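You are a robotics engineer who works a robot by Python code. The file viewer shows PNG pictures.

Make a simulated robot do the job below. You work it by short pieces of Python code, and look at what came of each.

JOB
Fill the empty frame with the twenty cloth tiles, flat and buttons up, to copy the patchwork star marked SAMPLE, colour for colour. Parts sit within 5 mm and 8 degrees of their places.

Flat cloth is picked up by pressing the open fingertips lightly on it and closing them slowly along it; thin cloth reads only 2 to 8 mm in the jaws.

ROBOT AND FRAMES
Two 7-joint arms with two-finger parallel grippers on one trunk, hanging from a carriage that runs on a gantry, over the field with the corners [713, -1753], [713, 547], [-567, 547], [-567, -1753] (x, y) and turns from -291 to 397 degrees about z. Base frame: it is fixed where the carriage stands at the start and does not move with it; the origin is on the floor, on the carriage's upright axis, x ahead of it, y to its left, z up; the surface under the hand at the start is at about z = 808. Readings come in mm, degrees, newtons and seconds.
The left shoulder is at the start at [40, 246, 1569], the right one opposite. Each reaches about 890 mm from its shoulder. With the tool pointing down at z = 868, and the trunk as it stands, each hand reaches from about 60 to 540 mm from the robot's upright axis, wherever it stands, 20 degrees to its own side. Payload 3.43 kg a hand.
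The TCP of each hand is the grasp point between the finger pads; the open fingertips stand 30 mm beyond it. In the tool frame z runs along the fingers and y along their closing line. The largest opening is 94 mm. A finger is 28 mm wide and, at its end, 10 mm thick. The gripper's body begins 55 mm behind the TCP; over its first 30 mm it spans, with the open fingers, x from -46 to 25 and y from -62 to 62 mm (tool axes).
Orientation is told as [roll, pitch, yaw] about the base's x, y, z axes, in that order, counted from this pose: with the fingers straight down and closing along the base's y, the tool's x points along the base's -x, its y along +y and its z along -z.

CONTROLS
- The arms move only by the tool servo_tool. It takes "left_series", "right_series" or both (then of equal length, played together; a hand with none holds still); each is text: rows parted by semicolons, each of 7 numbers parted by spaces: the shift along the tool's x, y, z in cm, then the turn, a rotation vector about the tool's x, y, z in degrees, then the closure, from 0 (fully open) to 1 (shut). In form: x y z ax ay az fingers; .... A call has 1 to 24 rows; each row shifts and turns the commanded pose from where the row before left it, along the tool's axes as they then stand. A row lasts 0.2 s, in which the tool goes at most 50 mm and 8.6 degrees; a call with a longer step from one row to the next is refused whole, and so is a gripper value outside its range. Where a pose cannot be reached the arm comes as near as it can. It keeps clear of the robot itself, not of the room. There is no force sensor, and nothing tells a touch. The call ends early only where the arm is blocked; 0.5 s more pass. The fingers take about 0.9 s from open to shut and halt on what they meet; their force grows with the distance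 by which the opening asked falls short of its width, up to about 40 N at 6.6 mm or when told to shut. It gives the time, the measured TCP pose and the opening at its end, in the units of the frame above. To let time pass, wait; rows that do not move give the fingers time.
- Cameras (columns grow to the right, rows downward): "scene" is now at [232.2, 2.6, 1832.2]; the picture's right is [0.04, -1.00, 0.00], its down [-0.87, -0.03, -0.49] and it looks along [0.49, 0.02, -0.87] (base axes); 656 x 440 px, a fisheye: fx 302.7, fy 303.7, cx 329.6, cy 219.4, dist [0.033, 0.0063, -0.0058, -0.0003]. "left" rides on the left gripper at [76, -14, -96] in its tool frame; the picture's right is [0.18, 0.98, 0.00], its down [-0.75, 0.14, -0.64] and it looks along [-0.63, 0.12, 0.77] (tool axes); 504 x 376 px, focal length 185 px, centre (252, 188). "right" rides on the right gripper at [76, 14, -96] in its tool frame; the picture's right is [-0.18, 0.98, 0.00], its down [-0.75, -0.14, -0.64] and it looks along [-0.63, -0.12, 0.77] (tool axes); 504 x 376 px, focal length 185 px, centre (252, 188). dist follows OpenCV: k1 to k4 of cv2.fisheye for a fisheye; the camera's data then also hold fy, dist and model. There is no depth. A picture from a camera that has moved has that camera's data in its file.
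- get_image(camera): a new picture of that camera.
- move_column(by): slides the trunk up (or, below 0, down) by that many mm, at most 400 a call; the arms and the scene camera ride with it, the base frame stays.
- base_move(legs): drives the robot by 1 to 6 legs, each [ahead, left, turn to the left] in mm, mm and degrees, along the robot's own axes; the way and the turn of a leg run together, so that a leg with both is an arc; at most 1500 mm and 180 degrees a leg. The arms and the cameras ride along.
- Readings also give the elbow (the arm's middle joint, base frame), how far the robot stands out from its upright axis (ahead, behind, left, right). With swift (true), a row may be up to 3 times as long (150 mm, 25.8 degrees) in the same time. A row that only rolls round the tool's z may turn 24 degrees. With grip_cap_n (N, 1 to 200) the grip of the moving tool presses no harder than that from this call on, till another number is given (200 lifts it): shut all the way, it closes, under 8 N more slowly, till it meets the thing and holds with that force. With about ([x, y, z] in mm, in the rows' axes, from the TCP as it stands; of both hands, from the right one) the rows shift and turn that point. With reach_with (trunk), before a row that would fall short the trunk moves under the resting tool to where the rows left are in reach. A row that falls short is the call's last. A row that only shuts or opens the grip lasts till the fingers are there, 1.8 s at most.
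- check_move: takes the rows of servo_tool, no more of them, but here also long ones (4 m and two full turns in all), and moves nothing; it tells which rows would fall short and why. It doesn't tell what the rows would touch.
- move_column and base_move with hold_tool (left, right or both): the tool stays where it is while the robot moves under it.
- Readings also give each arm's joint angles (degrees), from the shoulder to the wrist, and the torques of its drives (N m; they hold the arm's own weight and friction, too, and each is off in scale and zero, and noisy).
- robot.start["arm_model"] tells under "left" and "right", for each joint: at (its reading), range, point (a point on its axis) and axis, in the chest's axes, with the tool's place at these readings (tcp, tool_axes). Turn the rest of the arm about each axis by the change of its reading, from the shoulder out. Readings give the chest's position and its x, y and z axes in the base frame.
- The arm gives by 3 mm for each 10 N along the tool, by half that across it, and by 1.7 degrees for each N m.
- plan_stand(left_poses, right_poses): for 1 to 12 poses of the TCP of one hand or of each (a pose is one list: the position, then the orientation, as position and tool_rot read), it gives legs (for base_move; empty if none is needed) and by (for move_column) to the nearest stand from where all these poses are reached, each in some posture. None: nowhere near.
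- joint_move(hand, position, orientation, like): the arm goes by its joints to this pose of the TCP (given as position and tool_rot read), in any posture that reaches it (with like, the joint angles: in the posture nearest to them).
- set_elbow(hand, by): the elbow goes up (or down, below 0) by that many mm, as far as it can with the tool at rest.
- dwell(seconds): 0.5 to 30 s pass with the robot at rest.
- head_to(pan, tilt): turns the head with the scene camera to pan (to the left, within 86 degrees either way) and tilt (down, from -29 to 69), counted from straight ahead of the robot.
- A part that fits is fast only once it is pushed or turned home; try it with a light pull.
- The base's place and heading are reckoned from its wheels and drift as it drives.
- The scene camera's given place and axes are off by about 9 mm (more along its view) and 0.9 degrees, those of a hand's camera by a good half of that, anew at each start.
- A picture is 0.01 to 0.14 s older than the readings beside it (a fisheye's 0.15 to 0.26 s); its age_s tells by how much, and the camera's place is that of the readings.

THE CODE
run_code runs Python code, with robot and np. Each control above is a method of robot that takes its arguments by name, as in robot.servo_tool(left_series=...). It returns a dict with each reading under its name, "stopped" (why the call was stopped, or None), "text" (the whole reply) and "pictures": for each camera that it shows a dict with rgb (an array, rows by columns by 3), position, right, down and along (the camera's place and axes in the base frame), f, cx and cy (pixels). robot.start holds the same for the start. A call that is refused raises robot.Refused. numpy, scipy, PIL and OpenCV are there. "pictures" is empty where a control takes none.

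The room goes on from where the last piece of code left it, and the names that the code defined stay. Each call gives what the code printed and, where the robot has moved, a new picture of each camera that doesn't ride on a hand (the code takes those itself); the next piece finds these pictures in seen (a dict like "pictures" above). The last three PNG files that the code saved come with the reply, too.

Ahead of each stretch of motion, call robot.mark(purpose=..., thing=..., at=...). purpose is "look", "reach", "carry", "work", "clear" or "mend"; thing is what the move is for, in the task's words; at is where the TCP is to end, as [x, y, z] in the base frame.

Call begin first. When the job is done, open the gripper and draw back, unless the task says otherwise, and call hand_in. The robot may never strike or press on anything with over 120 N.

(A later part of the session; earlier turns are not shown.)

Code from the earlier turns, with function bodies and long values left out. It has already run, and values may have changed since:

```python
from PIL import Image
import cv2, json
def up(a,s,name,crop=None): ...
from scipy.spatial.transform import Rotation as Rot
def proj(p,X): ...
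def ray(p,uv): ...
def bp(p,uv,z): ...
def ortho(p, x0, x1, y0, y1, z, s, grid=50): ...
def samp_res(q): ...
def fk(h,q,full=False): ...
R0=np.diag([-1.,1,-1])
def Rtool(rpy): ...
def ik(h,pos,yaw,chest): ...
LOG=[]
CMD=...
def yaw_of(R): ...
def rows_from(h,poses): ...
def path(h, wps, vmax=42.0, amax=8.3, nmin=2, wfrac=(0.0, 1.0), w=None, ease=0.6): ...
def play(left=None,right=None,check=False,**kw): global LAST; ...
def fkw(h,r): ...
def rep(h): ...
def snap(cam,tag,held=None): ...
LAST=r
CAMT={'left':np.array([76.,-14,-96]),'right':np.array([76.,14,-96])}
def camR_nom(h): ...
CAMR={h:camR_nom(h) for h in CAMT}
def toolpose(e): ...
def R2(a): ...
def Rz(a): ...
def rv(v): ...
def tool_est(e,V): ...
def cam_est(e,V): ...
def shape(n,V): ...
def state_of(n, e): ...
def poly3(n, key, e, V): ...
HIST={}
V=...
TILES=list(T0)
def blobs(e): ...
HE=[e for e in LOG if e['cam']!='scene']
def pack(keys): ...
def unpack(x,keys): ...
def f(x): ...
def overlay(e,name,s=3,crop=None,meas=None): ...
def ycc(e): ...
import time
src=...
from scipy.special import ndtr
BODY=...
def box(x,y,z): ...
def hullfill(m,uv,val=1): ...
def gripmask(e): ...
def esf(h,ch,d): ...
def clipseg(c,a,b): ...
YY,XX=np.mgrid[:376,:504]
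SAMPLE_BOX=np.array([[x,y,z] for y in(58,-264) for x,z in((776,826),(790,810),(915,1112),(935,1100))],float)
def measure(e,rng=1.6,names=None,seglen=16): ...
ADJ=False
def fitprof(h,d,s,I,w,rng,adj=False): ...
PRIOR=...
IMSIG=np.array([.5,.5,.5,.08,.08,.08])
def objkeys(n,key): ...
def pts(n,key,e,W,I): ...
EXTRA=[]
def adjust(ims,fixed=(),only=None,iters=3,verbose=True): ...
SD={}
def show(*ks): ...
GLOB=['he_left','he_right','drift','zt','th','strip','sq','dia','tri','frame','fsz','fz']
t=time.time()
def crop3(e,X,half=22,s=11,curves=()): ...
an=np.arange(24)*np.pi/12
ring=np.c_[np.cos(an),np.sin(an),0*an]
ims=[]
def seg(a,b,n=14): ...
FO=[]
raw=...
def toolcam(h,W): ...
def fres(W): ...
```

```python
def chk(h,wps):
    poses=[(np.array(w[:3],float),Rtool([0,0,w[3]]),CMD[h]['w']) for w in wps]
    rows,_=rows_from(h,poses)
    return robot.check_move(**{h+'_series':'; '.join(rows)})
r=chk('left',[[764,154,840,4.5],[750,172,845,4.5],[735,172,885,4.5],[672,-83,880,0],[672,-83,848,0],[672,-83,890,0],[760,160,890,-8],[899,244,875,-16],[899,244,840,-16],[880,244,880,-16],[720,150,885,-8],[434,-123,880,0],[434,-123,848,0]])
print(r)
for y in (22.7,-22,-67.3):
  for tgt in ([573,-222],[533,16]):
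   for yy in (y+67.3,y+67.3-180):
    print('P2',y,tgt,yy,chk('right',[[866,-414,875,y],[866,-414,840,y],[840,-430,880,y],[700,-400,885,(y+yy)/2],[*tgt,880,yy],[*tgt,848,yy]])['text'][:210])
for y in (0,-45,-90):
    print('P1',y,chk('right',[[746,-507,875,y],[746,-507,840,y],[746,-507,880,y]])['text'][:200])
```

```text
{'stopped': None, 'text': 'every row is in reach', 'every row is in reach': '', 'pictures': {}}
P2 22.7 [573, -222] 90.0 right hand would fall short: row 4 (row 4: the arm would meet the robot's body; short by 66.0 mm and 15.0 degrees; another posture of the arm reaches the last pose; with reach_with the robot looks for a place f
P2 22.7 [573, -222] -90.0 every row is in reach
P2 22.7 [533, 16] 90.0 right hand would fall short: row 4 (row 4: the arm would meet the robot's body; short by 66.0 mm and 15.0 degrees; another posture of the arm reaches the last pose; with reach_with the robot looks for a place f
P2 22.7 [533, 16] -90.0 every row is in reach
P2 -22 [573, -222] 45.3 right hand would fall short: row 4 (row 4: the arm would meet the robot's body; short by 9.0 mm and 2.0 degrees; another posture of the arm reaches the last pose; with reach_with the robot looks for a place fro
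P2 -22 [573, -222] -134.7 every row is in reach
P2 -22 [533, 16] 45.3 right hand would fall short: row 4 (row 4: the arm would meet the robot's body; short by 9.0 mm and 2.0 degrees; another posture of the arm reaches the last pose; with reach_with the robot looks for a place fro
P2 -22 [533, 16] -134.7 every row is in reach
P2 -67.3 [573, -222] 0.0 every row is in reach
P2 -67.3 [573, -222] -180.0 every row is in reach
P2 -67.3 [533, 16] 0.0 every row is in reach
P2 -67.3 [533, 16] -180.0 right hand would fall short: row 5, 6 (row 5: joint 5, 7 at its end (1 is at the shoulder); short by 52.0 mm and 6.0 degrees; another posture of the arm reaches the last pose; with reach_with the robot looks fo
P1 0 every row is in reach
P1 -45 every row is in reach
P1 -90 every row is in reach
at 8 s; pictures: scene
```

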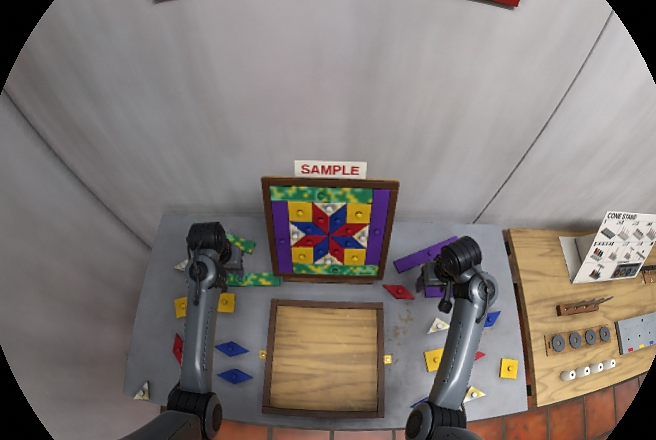

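```python
def play(left=None,right=None,check=True,**kw):
    global LAST
    P={h:list(v) for h,v in(('left',left),('right',right)) if v}
    n=max(len(v) for v in P.values())
    for h in P: P[h]+= [P[h][-1]]*(n-len(P[h]))
    for i0 in range(0,n,24):
        args={};new={}
        for h in P:
            rows,new[h]=rows_from(h,P[h][i0:i0+24]); args[h+'_series']='; '.join(rows)
        if check:
            t=robot.check_move(**args)['text']
            if 'every row is in reach' not in t or 'short' in t: raise RuntimeError('not moved: '+t)
        r=robot.servo_tool(**args,**kw); LAST=r
        for h in P: CMD[h]=new[h]
        if r['stopped'] or 'out of reach' in r['text']: print(r['stopped'],r['text']); raise RuntimeError('stopped')
    for h in P: rep(h)
    return r
def rep(h):
    r=LAST;c=CMD[h]
    print(' ',h,'t',r['time_s'],'cmd',c['p'].round(1),round(yaw_of(c['R']),2),'meas-cmd',(np.array(r[h+'_position'])-c['p']).round(1),'rot',r[h+'_tool_rot'],'w',r[h+'_gripper_width'],'q',np.round(r[h+'_joint angles']).astype(int),'cz',r['chest position'][2])
def lastim(h): return [e for e in LOG if e['cam']==h][-1]
def look(h,tag,rngs=(2.4,1.6),free=(),verbose=False):
    e=snap(h,tag); V['im%d'%e['idx']]=np.zeros(6); HE.append(e)
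    refit(e,rngs,free); return e
def refit(e,rngs=(2.4,1.6),free=()):
    for rng in rngs:
        e['meas']=measure(e,rng)
        if e['meas']: adjust([e],only=lambda k:k=='im%d'%e['idx'] or k in free,iters=3,verbose=False)
    P,R=tool_est(e,V)
    print('  pic',e['idx'],e['tag'],'n',len(e['meas']),'res',np.median([abs(m['res']) for m in e['meas']]).round(2),'im',V['im%d'%e['idx']].round(2),'est-cmd',(P-e['cmd']['p']).round(2),'rot',Rot.from_matrix(R@e['cmd']['R'].T).as_rotvec(degrees=True).round(2))
def grip(h,w,**kw):
    c=CMD[h]; return play(**{h:[(c['p'].copy(),c['R'].copy(),w)]},check=False,**kw)
e=LOG[8]; P,R=tool_est(e,V); print(P,yaw_of(R))
tg=np.r_[V['G1'][:2],V['zt'][0]+8+31.8]; d=tg-P
robot.mark(purpose='reach',thing='green border strip',at=tg.round(1).tolist())
q=CMD['left']['p']+d
play(left=path('left',[[q[0],q[1],q[2]+18,4.5],[*q,4.5]],vmax=18,w=30))
e=look('left','at G1')
overlay(e,'l.png',meas=e['meas'])
print(tool_est(e,V)[0]-tg)
```

```text
[763.51218395 157.02243078 895.94618302] 4.189054757425876
  left t 9.1 cmd [762.6 154.8 840.2] 4.5 meas-cmd [ 1.5 -0.7  1.9] rot [0.0, 0.0, 4.8] w 30.0 q [  9   0   2  83   5 -92  -2] cz 1378.7
  pic 10 at G1 n 96 res 0.13 im [-0.26 -0.51 -0.51  0.05  0.07  0.02] est-cmd [ 0.99 -1.01  1.56] rot [0.04 0.14 0.25]
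[-0.52531043 -0.03756675  0.61540578]
at 9 s; pictures: scene, l.png
```

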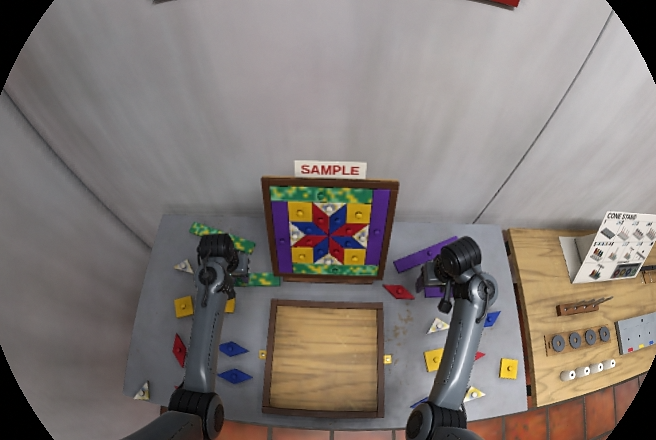

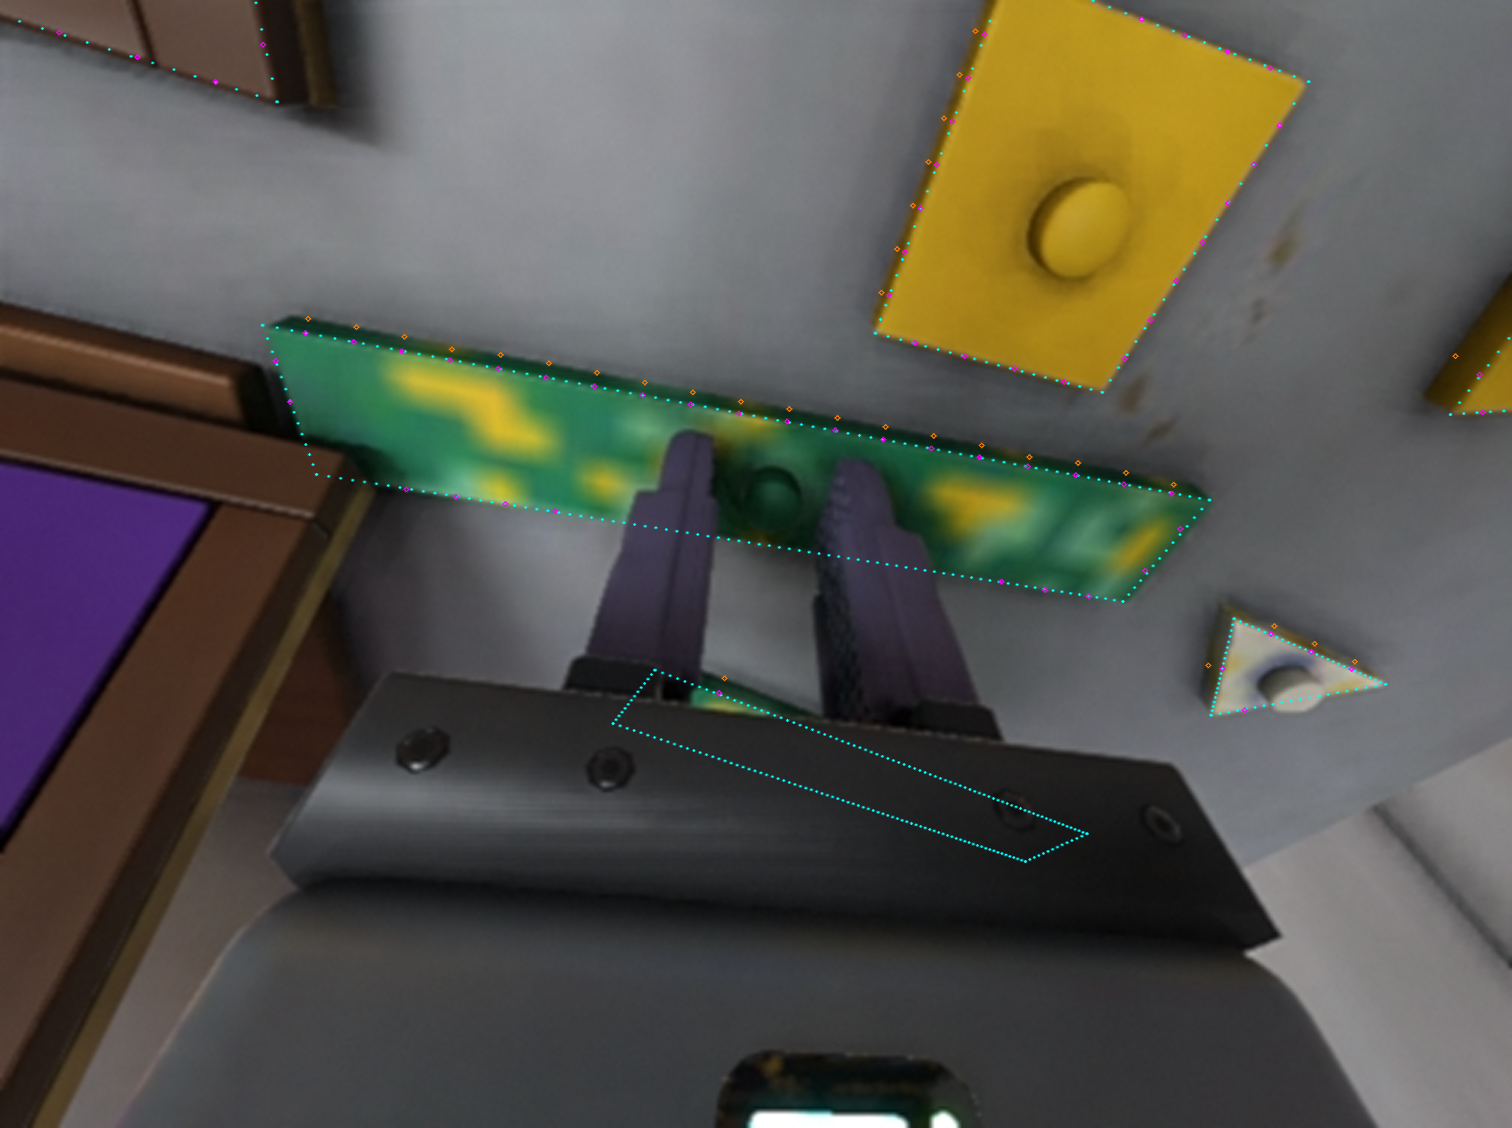

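```python
def sethold(n,h,e):
    P,R=tool_est(e,V); M=R@R0; s=V[state_of(n,e)]
    o=M.T@(np.r_[s[:2],V['zt'][0]+V['th'][0]]-P)
    key=n+'@h'+h[0]; V[key]=np.array([o[0],0.,s[2]-yaw_of(R),o[2],0,0]); return key
def newstate(n,key): HIST.setdefault(n,[]).append((len(LOG),key))
robot.mark(purpose='carry',thing='green border strip',at=[671.8,-83.3,849])
key=sethold('G1','left',lastim('left')); print(V[key])
grip('left',0.,grip_cap_n=25)
newstate('G1',key)
PRIOR[key]=(V[key].copy(),[3,.6,3,.7,1.5,1.5])
e=look('left','grip G1',free=[key]); show(key)
overlay(e,'l.png',meas=e['meas'])
```

```text
[  0.60265178   0.          89.74767094 -32.554524     0.           0.        ]
  left t 10.4 cmd [762.6 154.8 840.2] 4.5 meas-cmd [ 1.4 -0.8  1.5] rot [0.0, 0.0, 4.8] w 14.2 q [  9   0   2  83   5 -92  -2] cz 1378.7
  pic 11 grip G1 n 76 res 0.13 im [-0.16 -0.45 -0.18 -0.02  0.02  0.03] est-cmd [ 1.02 -1.05  1.51] rot [-0.03  0.04  0.26]
G1@hl [  0.45  -0.5   89.59 -32.03  -0.41   0.01] +- [0.29 0.45 0.12 0.51 0.24 0.39]
at 10 s; pictures: scene, l.png
```

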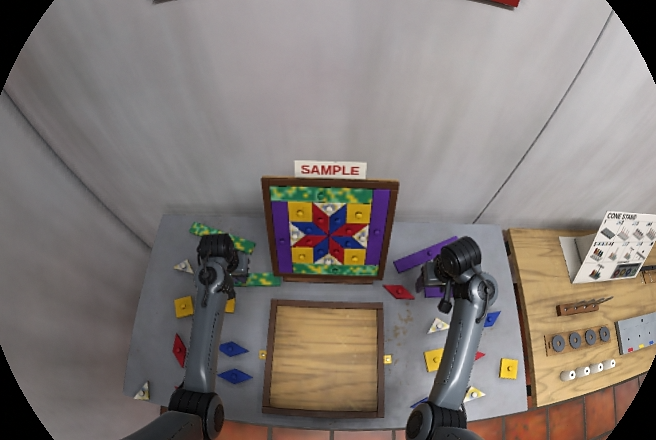

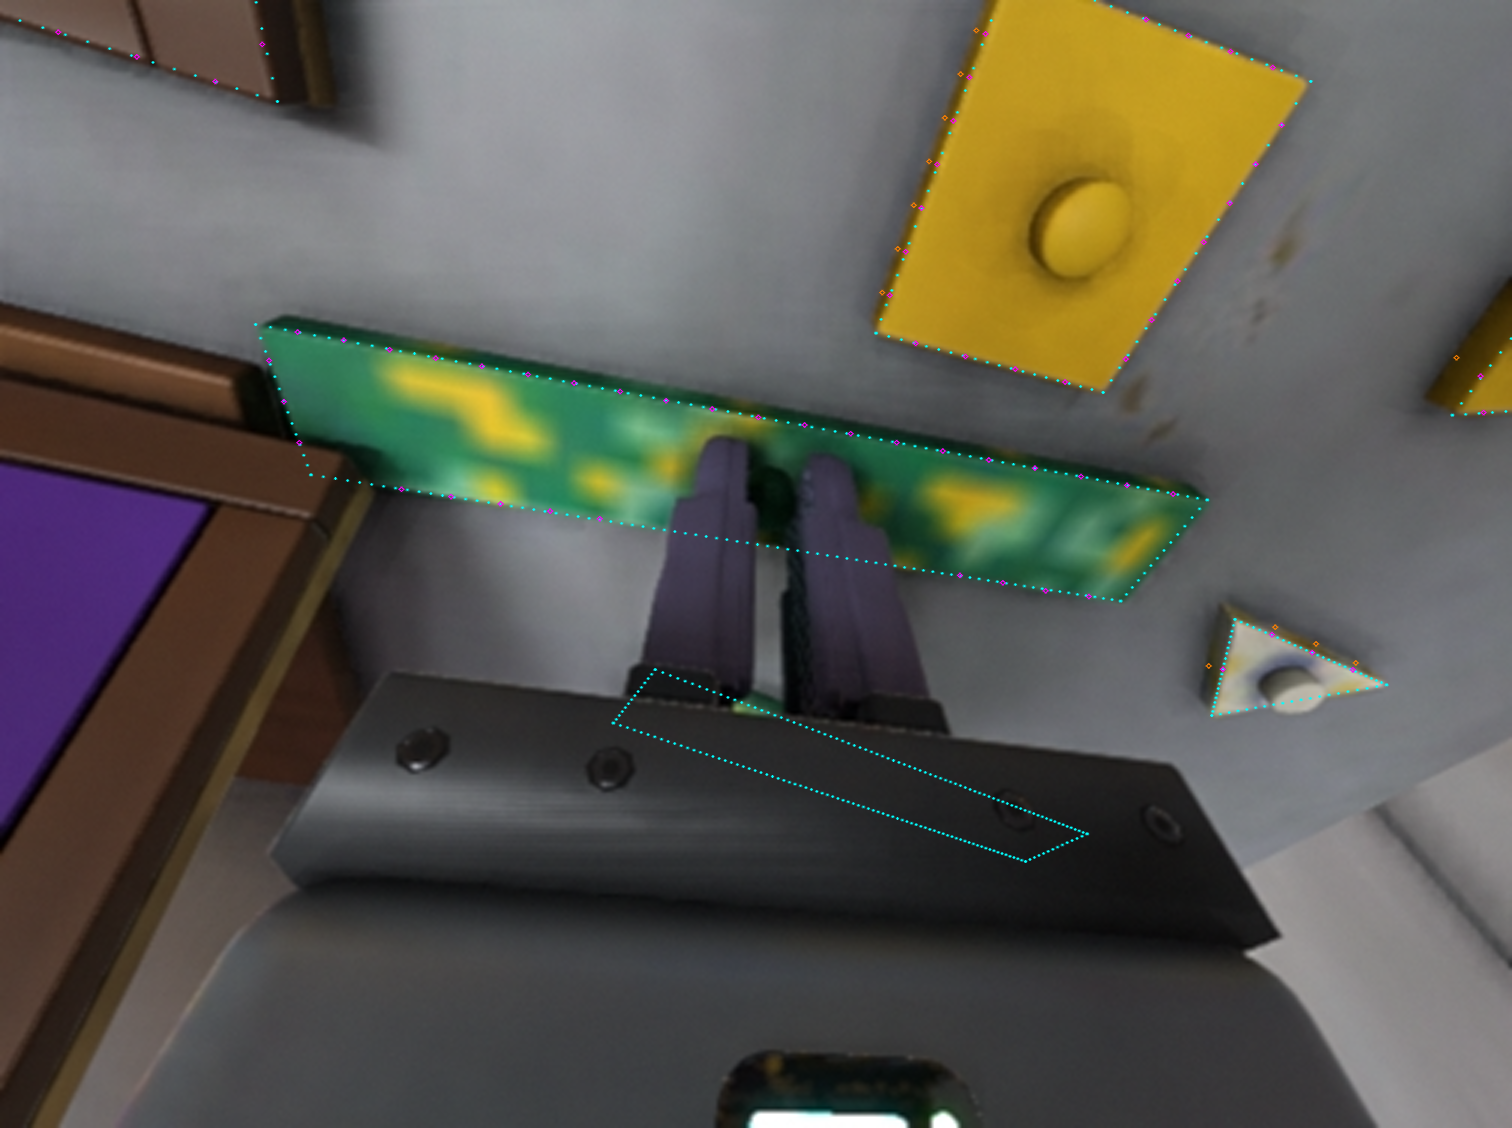

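```python
# the grip picture shows the tile still on the table: that fixes its place in the hand
def gripfit(n,h,e):
    k2=n+'@t'; V[k2]=V[n].copy(); HIST[n]=[(e['idx'],k2)]
    refit(e,(2.4,1.6),free=[k2])
    P,R=tool_est(e,V); M=R@R0; s=V[k2]
    o=M.T@(np.r_[s[:2],V['zt'][0]+V['th'][0]]-P); T=M.T@Rz(s[2]); yw=np.degrees(np.arctan2(T[1,0],T[0,0]))
    tl=Rot.from_matrix(T@Rz(yw).T).as_rotvec(degrees=True)
    key=n+'@h'+h[0]; V[key]=np.array([o[0],o[1],yw,o[2],tl[0],tl[1]]); PRIOR[key]=(V[key].copy(),[1,1,2,.25,1,1])
    newstate(n,key); print('  shift on closing',(V[k2]-V[n]).round(2),'in hand',V[key].round(2)); return key
key=gripfit('G1','left',lastim('left'))
c=CMD['left']['p'].copy()
p1=path('left',[[c[0]-13,c[1]+23,c[2]+1.5,4.5],[c[0]-24,c[1]+24,868,4.5],[690,110,882,3],[668,-60,880,0.2],[668,-84,861,0.2]],vmax=36)
for p in p1: print(p[0].round(1))
```

```text
pic 11 grip G1 n 96 res 0.14 im [-0.15 -0.48 -0.16 -0.02  0.02  0.02] est-cmd [ 1.02 -1.08  1.54] rot [-0.02  0.05  0.26]
  shift on closing [ 0.33 -1.73  0.03] in hand [  0.71  -1.68  89.77 -32.53   0.02  -0.05]
[758.7 164.1 840.4]
[753.6 174.2 840.9]
[747.9 178.1 843.4]
[742.5 178.7 860.2]
[734.1 177.1 870.8]
[719.2 162.5 876.4]
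[702.1 137.5 880.5]
[690.1 110.4 882. ]
[683.8  82.2 882. ]
[678.2  49.2 881.8]
[673.7  15.4 881.5]
[670.5 -15.5 881.1]
[668.6 -40.7 880.6]
[668.  -58.9 880. ]
[668.  -70.8 875.4]
[668.  -78.9 867.3]
[668. -84. 861.]
at 10 s; pictures: none, as the robot has not moved
```

```python
play(left=p1)
e=look('left','over G1',rngs=(3.,2.,1.6),free=[key]); show(key)
overlay(e,'l.png',meas=e['meas'])
```

```text
left t 14.2 cmd [668. -84. 861.] 0.2 meas-cmd [ 0.5 -2.4  0.3] rot [0.1, -0.1, 0.4] w 14.2 q [  4  -1 -34  93   9 -96  26] cz 1378.7
  pic 12 over G1 n 107 res 0.1 im [ 0.06 -0.38 -0.28  0.12  0.04 -0.03] est-cmd [ 0.69 -2.1  -0.05] rot [ 0.23 -0.06  0.12]
G1@hl [  1.07  -1.86  89.85 -32.78   0.2   -1.52] +- [0.1  0.31 0.09 0.16 0.16 0.21]
at 14 s; pictures: scene, l.png
```

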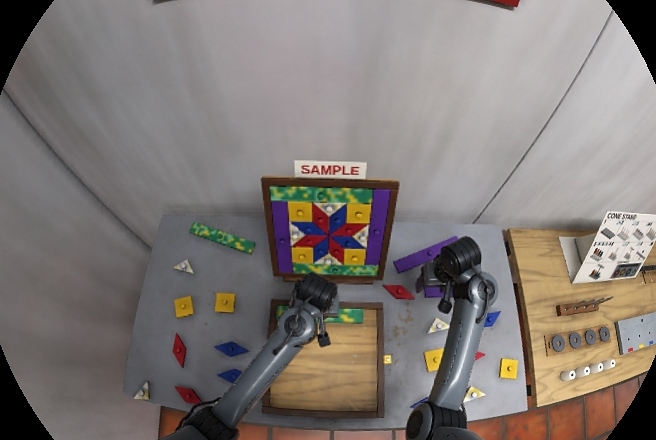

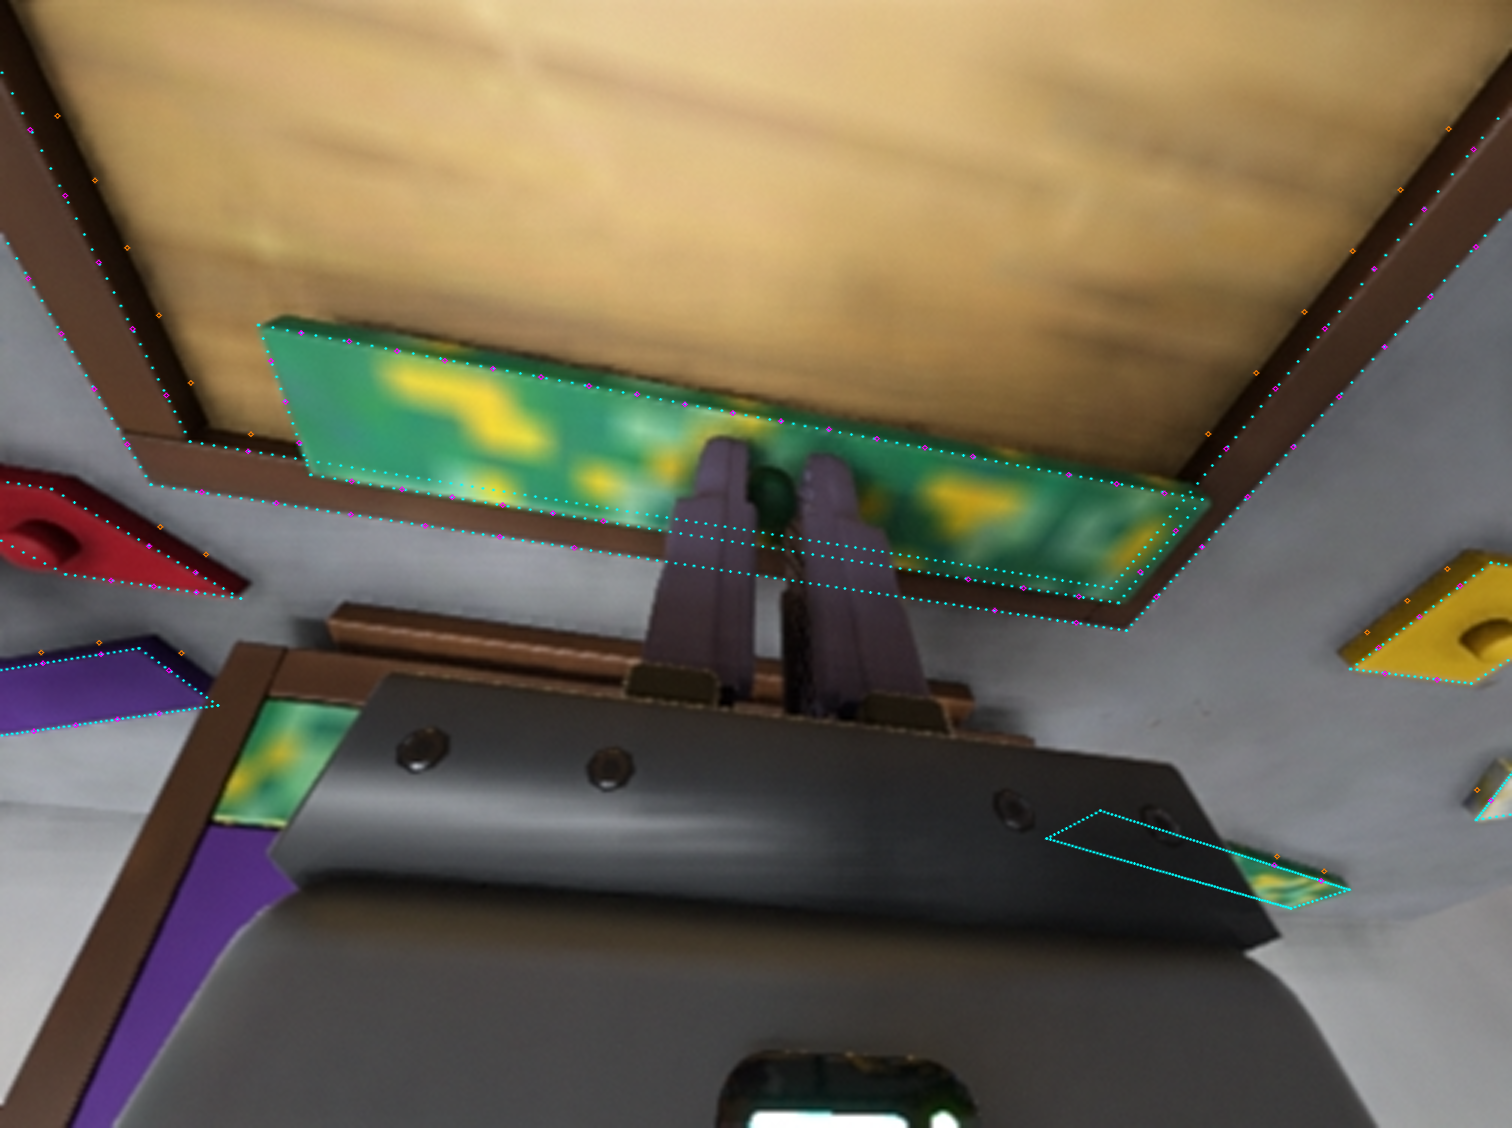

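```python
GAM=1.0
def ycc(e):
    if e.get('gam')!=GAM:
        a=e['pic']['rgb'].astype(np.float32)/255
        e['ycc']=cv2.cvtColor((a**GAM*255).astype(np.float32),cv2.COLOR_RGB2YCrCb); e['gam']=GAM
    return e['ycc']
def stats():
    for h in('left','right'):
        r=np.array([m['res'] for e in HE if e['cam']==h for m in e['meas']]); 
        if len(r): print(h,len(r),'med',np.median(abs(r)).round(3),'rms',np.sqrt(np.mean(np.clip(r,-.6,.6)**2)).round(3))
for GAM in (2.2,1.5,1.0):
    for it in range(2):
        for e in HE: e['meas']=measure(e,1.6)
        adjust(HE,iters=3,verbose=False)
    print('gamma',GAM); stats(); show(*GLOB,key)
```

```text
gamma 2.2
left 559 med 0.105 rms 0.22
right 357 med 0.069 rms 0.193
he_left [ 1.79 -3.06  1.1   0.42 -0.22 -0.08  0.3 ] +- [0.38 0.23 0.36 0.04 0.05 0.06 0.18]
he_right [-0.73  2.43  3.71 -0.3  -0.52  0.3   0.1 ] +- [0.42 0.23 0.51 0.05 0.06 0.06 0.2 ]
drift [-0.53 -1.11  0.04] +- [0.54 0.77 0.06]
zt [801.92] +- [0.42]
th [8.49] +- [0.05]
strip [234.32  38.36] +- [0.37 0.05]
sq [56.4] +- [0.06]
dia [103.11  42.4 ] +- [0.45 0.22]
tri [77.63 38.94] +- [0.37 0.17]
frame [ 552.68 -103.17    0.01] +- [0.38 0.29 0.06]
fsz [278.97 313.76] +- [0.23 0.26]
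fz [ 8.15 16.76] +- [0.12 0.1 ]
G1@hl [  0.98  -2.87  89.84 -32.56   0.21  -1.27] +- [0.33 0.4  0.11 0.24 0.19 0.28]
gamma 1.5
left 568 med 0.092 rms 0.2
right 350 med 0.065 rms 0.165
he_left [ 1.67 -2.97  1.09  0.45 -0.19 -0.08  0.24] +- [0.37 0.23 0.33 0.04 0.05 0.06 0.18]
he_right [-0.68  2.28  3.68 -0.34 -0.52  0.27  0.26] +- [0.41 0.23 0.48 0.05 0.06 0.06 0.19]
drift [-0.54 -1.08  0.03] +- [0.54 0.76 0.06]
zt [802.29] +- [0.38]
th [8.06] +- [0.05]
strip [233.68  38.47] +- [0.3  0.05]
sq [56.58] +- [0.06]
dia [103.27  42.52] +- [0.43 0.21]
tri [78.64 38.8 ] +- [0.32 0.16]
frame [ 552.75 -103.19    0.02] +- [0.37 0.29 0.05]
fsz [278.94 313.73] +- [0.23 0.25]
fz [ 8.03 16.38] +- [0.11 0.09]
G1@hl [  1.01  -3.08  89.82 -32.57   0.17  -1.54] +- [0.33 0.38 0.11 0.24 0.18 0.25]
gamma 1.0
left 571 med 0.105 rms 0.206
right 347 med 0.074 rms 0.162
he_left [ 1.55 -2.95  1.11  0.46 -0.15 -0.09  0.19] +- [0.37 0.23 0.32 0.04 0.05 0.06 0.18]
he_right [-0.69  2.33  3.65 -0.32 -0.5   0.26  0.28] +- [0.41 0.23 0.48 0.05 0.06 0.06 0.2 ]
drift [-0.42 -0.93  0.02] +- [0.54 0.76 0.06]
zt [802.56] +- [0.38]
th [7.62] +- [0.05]
strip [234.13  38.52] +- [0.28 0.05]
sq [56.72] +- [0.06]
dia [103.09  42.71] +- [0.4  0.19]
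tri [78.84 38.96] +- [0.33 0.16]
frame [ 552.74 -103.2     0.03] +- [0.37 0.29 0.05]
fsz [278.87 313.76] +- [0.23 0.25]
fz [ 7.84 15.99] +- [0.11 0.1 ]
G1@hl [  1.    -2.83  89.85 -32.56   0.2   -1.77] +- [0.33 0.37 0.11 0.24 0.17 0.25]
at 14 s; pictures: none, as the robot has not moved
```

```python
GAM=1.5
for it in range(2):
    for e in HE: e['meas']=measure(e,1.6)
    adjust(HE,iters=3,verbose=False)
for e in HE:
    print(e['idx'],[(m['n'],m['i'],m['which'],round(m['res']/m['pxmm'],2),round(m['sig']/m['pxmm'],2)) for m in e['meas'] if m['n'][0] in 'GP' and m['i'] in(1,3)])
ims=[]
for e in(LOG[10],LOG[12]):
    top,bot=poly3('G1',state_of('G1',e),e,V)
    C=np.concatenate([seg(top[i],top[(i+1)%4],12 if i%2 else 70) for i in range(4)])
    for X in((top[1]+top[2])/2,top.mean(0),(top[0]+top[3])/2):
        ims.append(crop3(e,X,half=30,s=8,curves=[(C,(255,0,255)),(top.mean(0)+7.5*ring+[0,0,10],(255,0,0))]))
Image.fromarray(np.vstack([np.hstack(ims[:3]),np.hstack(ims[3:])])).save('a.png')
```

```text
0 []
1 [('P2', 1, 0, np.float64(0.24), np.float64(0.92))]
3 [('G2', 1, 0, np.float64(-0.52), np.float64(1.38))]
4 [('G1', 1, 0, np.float64(0.08), np.float64(0.25)), ('P1', 1, 0, np.float64(-0.1), np.float64(0.36)), ('P1', 3, 0, np.float64(-0.76), np.float64(0.47)), ('P2', 1, 0, np.float64(0.42), np.float64(0.5))]
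6 [('G1', 1, 0, np.float64(-0.11), np.float64(0.68)), ('G2', 1, 0, np.float64(0.38), np.float64(1.11))]
7 [('G1', 1, 0, np.float64(0.24), np.float64(0.24)), ('G1', 1, 1, np.float64(-0.45), np.float64(0.36)), ('P1', 1, 0, np.float64(-0.19), np.float64(0.3)), ('P1', 3, 0, np.float64(-0.71), np.float64(0.25)), ('P2', 1, 0, np.float64(-0.35), np.float64(0.29))]
8 [('G1', 1, 0, np.float64(0.03), np.float64(0.17)), ('G1', 1, 0, np.float64(0.07), np.float64(0.29)), ('G1', 3, 0, np.float64(1.15), np.float64(0.55)), ('G1', 3, 0, np.float64(1.53), np.float64(0.43))]
9 [('P1', 1, 0, np.float64(-0.24), np.float64(0.22)), ('P1', 1, 0, np.float64(-0.28), np.float64(0.23)), ('P1', 3, 0, np.float64(-0.19), np.float64(0.28)), ('P1', 3, 0, np.float64(-0.22), np.float64(0.26))]
10 [('G1', 1, 0, np.float64(0.07), np.float64(0.17)), ('G1', 1, 0, np.float64(0.0), np.float64(0.1)), ('G1', 3, 0, np.float64(0.73), np.float64(0.43))]
11 [('G1', 1, 0, np.float64(0.06), np.float64(0.17)), ('G1', 1, 0, np.float64(0.01), np.float64(0.11)), ('G1', 3, 0, np.float64(0.31), np.float64(0.54)), ('G1', 3, 0, np.float64(0.63), np.float64(0.43))]
12 [('G1', 1, 0, np.float64(-0.06), np.float64(0.13)), ('G1', 1, 0, np.float64(0.04), np.float64(0.11)), ('G1', 1, 0, np.float64(0.09), np.float64(0.29)), ('G1', 3, 0, np.float64(0.09), np.float64(0.51)), ('G1', 3, 0, np.float64(0.34), np.float64(0.44)), ('P2', 1, 0, np.float64(0.42), np.float64(0.27)), ('P2', 1, 1, np.float64(-0.38), np.float64(0.41))]
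at 14 s; pictures: a.png
```

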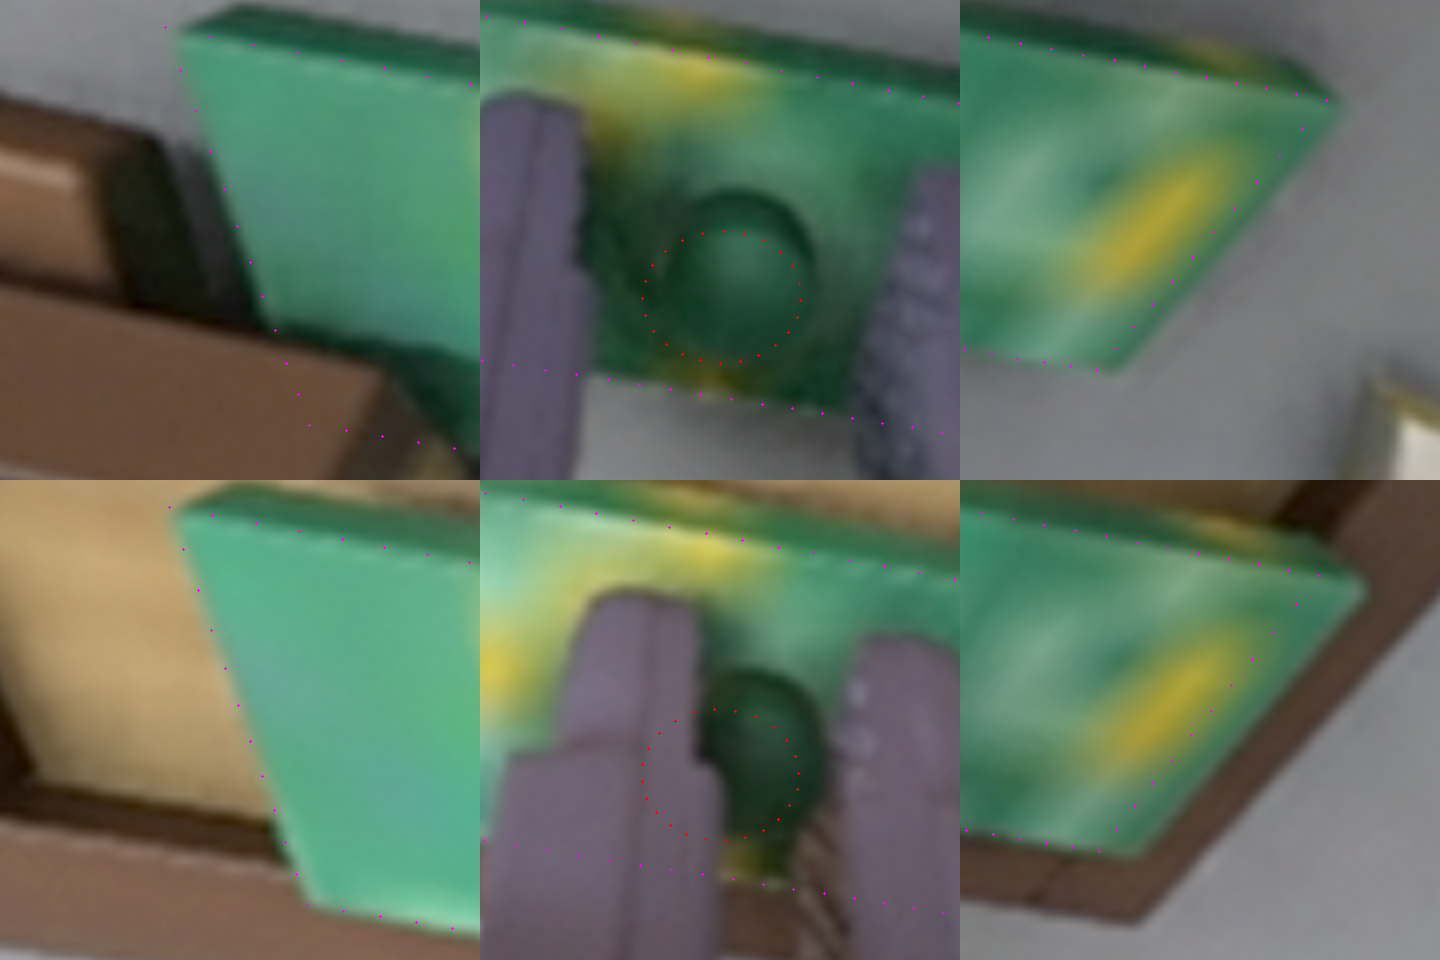

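```python
src=r'''
def fitprof(h,d,s,I,w,rng,adj=False,tex=False):
    def cost(O,W):
        tot=0; n=len(d); D=d[None]-O[:,None]
        for ch,cols,wt in((0,[0],1.),(1,[1,2],1.5)):
            A=esf(h,ch,D); Dn=np.clip(D,None,0)/4
            B=A if W is None else esf(h,ch,D-W[:,None]); Dp=np.clip(D-(0 if W is None else W[:,None]),0,None)/4
            Bm=[1-A,B,(1-A)*s,B*s,B*Dp,(1-A)*Dn]; reg=[1e-6,1e-6,1e-3,1e-3,.3,.6 if not tex else .02]
            if tex: Bm+=[(1-A)*Dn*Dn,(1-A)*Dn*s,(1-A)*s*s,(1-A)*Dn*s*s]; reg+=[.03,.005,.002,.002]
            if tex and adj: Bm+=[B*Dp*s,B*s*s]; reg+=[.005,.002]; reg[4]=.03
            if W is not None: Bm+=[A-B]; reg+=[1e-6]
            M=np.stack(Bm,-1); H=M.transpose(0,2,1)@M+np.diag(reg)
            if W is not None:
                v=np.zeros(len(Bm)); v[0]=0.4 if not adj else 0.25; v[-1]=-1; H=H+np.outer(v,v)*0.6
            y=I[:,cols]; g=M.transpose(0,2,1)@y; x=np.linalg.solve(H,g)
            tot=tot+wt*((y*y).sum()-(g*x).sum((1,2)))
        return tot
    O=np.arange(-rng,rng+.01,0.2); o2=None
    if adj: w=1.0
    W=None if w<0.25 else np.full(len(O),w)
    C=cost(O,W); k=C.argmin()
    if k==0 or k==len(O)-1: return None
    if w>=2.2 or adj:
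        oo,ww=np.meshgrid(O[k]+np.arange(-.8,.81,.2),(w+np.arange(-1.0,1.01,.2)) if not adj else np.arange(0.3,3.5,0.3)); C2=cost(oo.ravel(),ww.ravel()); j=C2.argmin()
        w=ww.ravel()[j]; O=oo.ravel()[j]+np.arange(-.4,.41,.2); C=cost(O,np.full(5,w)); k=int(np.clip(C.argmin(),1,3)); two=True
    else: two=False
    cv=C[k-1]+C[k+1]-2*C[k]
    if cv<=0: return None
    o=O[k]+np.clip(0.1*(C[k-1]-C[k+1])/cv,-.3,.3)
    q=np.sqrt(max(C[k],1)/len(d)*2/(cv/0.04))*2.0
    if q>0.4: return None
    return o,(o+w if two else None),q
'''
exec(src)
m2=open('m2.py').read()
ms=m2[m2.index('def measure('):m2.index('ADJ=False')].replace("res=fitprof(h,d,s,I,w,rng,adj)","res=fitprof(h,d,s,I,w,rng,adj,n[0] in 'GT' or adj)")
exec(ms)
V['strip'][0]=237.; V['G1'][1]+=1.6; V['G1@t'][1]+=2.3; V[key][1]=-0.5; PRIOR[key][0][1]=0.
for it in range(3):
    for e in HE: e['meas']=measure(e,1.8)
    adjust(HE,iters=3,verbose=False)
stats(); show(*GLOB,'G1','G1@t',key)
for e in HE:
    print(e['idx'],[(m['n'],m['i'],m['which'],float(round(m['res']/m['pxmm'],2)),float(round(m['sig']/m['pxmm'],2))) for m in e['meas'] if m['n'][0] in 'GP' and m['i'] in(1,3)])
ims=[]
for e in(LOG[10],LOG[12]):
    top,bot=poly3('G1',state_of('G1',e),e,V)
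    C=np.concatenate([seg(top[i],top[(i+1)%4],12 if i%2 else 70) for i in range(4)])
    for X in((top[1]+top[2])/2,top.mean(0),(top[0]+top[3])/2):
        ims.append(crop3(e,X,half=30,s=8,curves=[(C,(255,0,255)),(top.mean(0)+7.5*ring+[0,0,10],(255,0,0))]))
Image.fromarray(np.vstack([np.hstack(ims[:3]),np.hstack(ims[3:])])).save('a.png')
```

```text
left 584 med 0.089 rms 0.205
right 354 med 0.075 rms 0.16
he_left [ 1.14 -2.79  2.61  0.46 -0.21 -0.02  0.38] +- [0.36 0.22 0.29 0.04 0.05 0.06 0.17]
he_right [-1.32  2.61  4.62 -0.22 -0.46  0.34  0.04] +- [0.4  0.22 0.45 0.04 0.06 0.06 0.19]
drift [-0.53 -0.42  0.01] +- [0.54 0.76 0.06]
zt [800.64] +- [0.35]
th [8.1] +- [0.05]
strip [236.17  38.43] +- [0.26 0.05]
sq [56.54] +- [0.06]
dia [103.37  42.56] +- [0.42 0.2 ]
tri [79.29 39.24] +- [0.33 0.16]
frame [ 553.11 -103.05   -0.04] +- [0.37 0.29 0.05]
fsz [279.18 314.  ] +- [0.23 0.25]
fz [ 8.16 16.44] +- [0.11 0.09]
G1 [764.77 154.74  94.42] +- [0.4  0.3  0.06]
G1@t [764.92 153.57  94.44] +- [0.41 0.32 0.06]
G1@hl [  0.7   -0.19  89.67 -32.47   0.06  -0.29] +- [0.33 0.33 0.11 0.24 0.15 0.19]
0 []
1 [('G1', 3, 0, -0.1, 0.57), ('P2', 1, 0, 0.47, 0.92)]
3 [('G2', 1, 0, -0.03, 1.16)]
4 [('G1', 1, 0, 0.36, 0.25), ('G1', 1, 1, -0.02, 0.37), ('P1', 1, 0, 0.41, 0.37), ('P1', 3, 0, -0.16, 0.47), ('P2', 1, 0, 0.44, 0.5)]
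6 [('G1', 1, 0, -2.54, 0.57)]
7 [('G1', 1, 0, 0.02, 0.24), ('G1', 1, 1, -0.35, 0.37), ('P1', 1, 0, 0.34, 0.29), ('P1', 3, 0, -0.13, 0.25), ('P2', 1, 0, -0.33, 0.29)]
8 [('G1', 1, 0, -0.06, 0.23), ('G1', 1, 0, -0.06, 0.35), ('G1', 3, 0, 0.09, 0.35), ('G1', 3, 0, 0.09, 0.41)]
9 [('P1', 1, 0, -0.04, 0.22), ('P1', 1, 0, -0.06, 0.23), ('P1', 3, 0, 0.28, 0.27), ('P1', 3, 0, 0.25, 0.26)]
10 [('G1', 1, 0, -0.06, 0.28), ('G1', 1, 0, 0.01, 0.11), ('G1', 3, 0, -0.03, 0.23), ('G1', 3, 0, -0.09, 0.29)]
11 [('G1', 1, 0, 0.0, 0.22), ('G1', 1, 0, -0.03, 0.11), ('G1', 3, 0, -0.07, 0.25), ('G1', 3, 0, -0.1, 0.28)]
12 [('G1', 1, 0, -0.02, 0.16), ('G1', 1, 0, 0.0, 0.14), ('G1', 3, 0, 0.02, 0.18), ('G1', 3, 0, -0.03, 0.17), ('P2', 1, 0, 0.32, 0.27), ('P2', 1, 1, -0.52, 0.41)]
at 14 s; pictures: a.png
```

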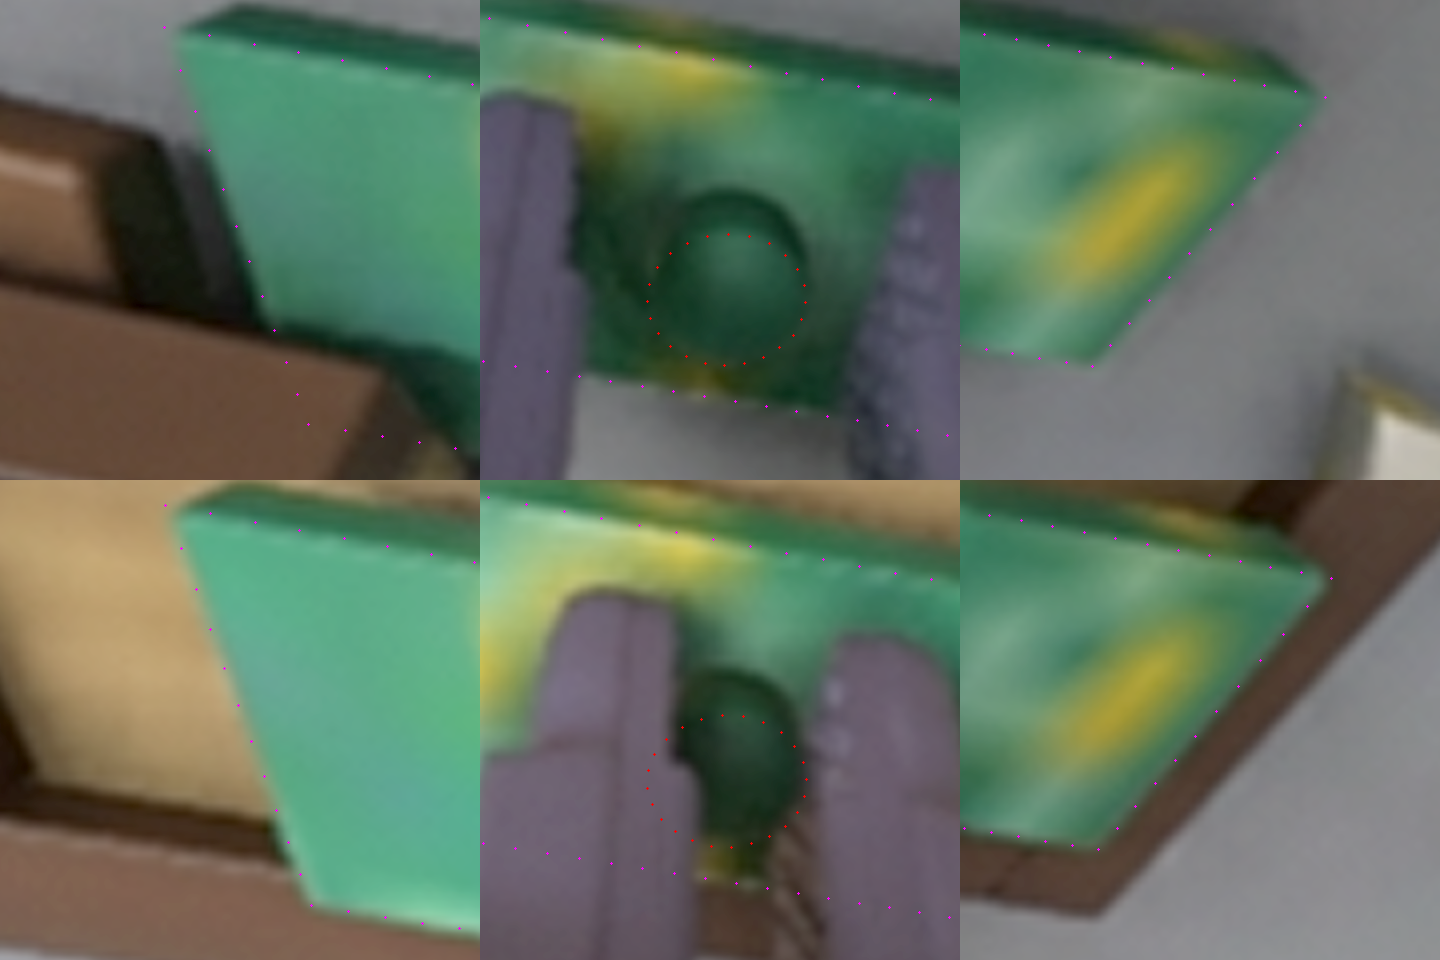

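```python
PRIOR.update({'strip':([236.5,38.5],[.15,.03]),'sq':([56.5],[.03]),'dia':([103.25,42.77],[.1,.05]),'tri':([78.4,39.2],[.15,.08]),'th':([8.],[.03]),'fz':([8.,16.],[.1,.1])})
adjust(HE,iters=3); show(*GLOB)
SL={'gF':(119.75,20.6,90),'gN':(-119.75,-20.6,90),'pR':(20.6,-119.75,0),'pL':(-20.6,119.75,0),
    'sFL':(71.4,71.4,0),'sFR':(71.4,-71.4,0),'sNL':(-71.4,71.4,0),'sNR':(-71.4,-71.4,0)}
tr=99.01-0.75-39.2/3+1.4
SL.update({'tF':(tr,0,180),'tL':(0,tr,-90),'tN':(-tr,0,0),'tR':(0,-tr,90)})
for k in range(8):
    a=22.5+45*k; rr=58*np.cos(np.radians(22.5))+1.0; SL['d%d'%k]=(rr*np.cos(np.radians(a)),rr*np.sin(np.radians(a)),a)
SYM={'G':180,'P':180,'S':90,'R':180,'B':180,'T':360}
def slot(s):
    f=V['frame']; x,y,a=SL[s]; return np.r_[R2(f[2])@[x,y]+f[:2],a+f[2]]
def wrap(a,m): return (a+m/2)%m-m/2
def heldpose(n,e):
    key=state_of(n,e); top,bot=poly3(n,key,e,V); P,R=tool_est(e,V); s=V[key]
    T=R@R0@rv([s[4],s[5],0])@Rz(s[2]); return bot.mean(0),np.degrees(np.arctan2(T[1,0],T[0,0])),bot[:,2]
def floorz(): return V['zt'][0]+V['fz'][0]
def err(n,s,e,quiet=False):
    c,a,zs=heldpose(n,e); t=slot(s); d=np.r_[t[:2]-c[:2],floorz()-c[2]]; da=wrap(t[2]-a,SYM[n[0]])
    if not quiet: print('  to go',d.round(2),'turn',round(da,2),'corners above floor',(zs-floorz()).round(1))
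    return d,da
e=lastim('left'); d,da=err('G1','gF',e)
c=CMD['left']; y=yaw_of(c['R'])+da; q=c['p']+d+[-1.5,-1.5,1.2]
play(left=path('left',[[q[0]-.5,q[1]-.5,q[2]+8,y],[*q,y]],vmax=6))
e=look('left','low G1',free=[key]); d,da=err('G1','gF',e)
overlay(e,'l.png',meas=e['meas'])
```

```text
n 938 median |res| px 0.082 last step 0.009
he_left [ 1.26 -2.8   2.62  0.46 -0.27 -0.03  0.35] +- [0.36 0.22 0.27 0.04 0.05 0.06 0.17]
he_right [-1.21  2.61  4.65 -0.22 -0.51  0.34  0.  ] +- [0.4  0.22 0.44 0.04 0.06 0.06 0.19]
drift [-0.55 -0.57  0.02] +- [0.51 0.75 0.06]
zt [800.85] +- [0.33]
th [8.] +- [0.02]
strip [236.35  38.49] +- [0.11 0.02]
sq [56.52] +- [0.03]
dia [103.24  42.76] +- [0.09 0.05]
tri [78.59 39.26] +- [0.13 0.07]
frame [ 553.21 -103.11   -0.03] +- [0.36 0.28 0.05]
fsz [279.22 314.06] +- [0.16 0.18]
fz [ 7.96 16.19] +- [0.07 0.06]
  to go [  3.44   3.3  -11.83] turn -0.03 corners above floor [12.3 11.2 11.4 12.5]
  left t 15.3 cmd [669.9 -82.2 850.4] 0.17 meas-cmd [0.4 0.5 0.6] rot [0.1, -0.1, 0.4] w 14.2 q [  4  -1 -33  91   9 -94  25] cz 1378.7
  pic 13 low G1 n 103 res 0.09 im [ 0.31 -0.56 -0.31  0.05  0.06 -0.03] est-cmd [ 1.23 -0.88  0.07] rot [ 0.18 -0.07  0.13]
  to go [ 1.07  0.85 -0.99] turn -0.09 corners above floor [1.8 0.3 0.2 1.6]
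at 15 s; pictures: scene, l.png
```

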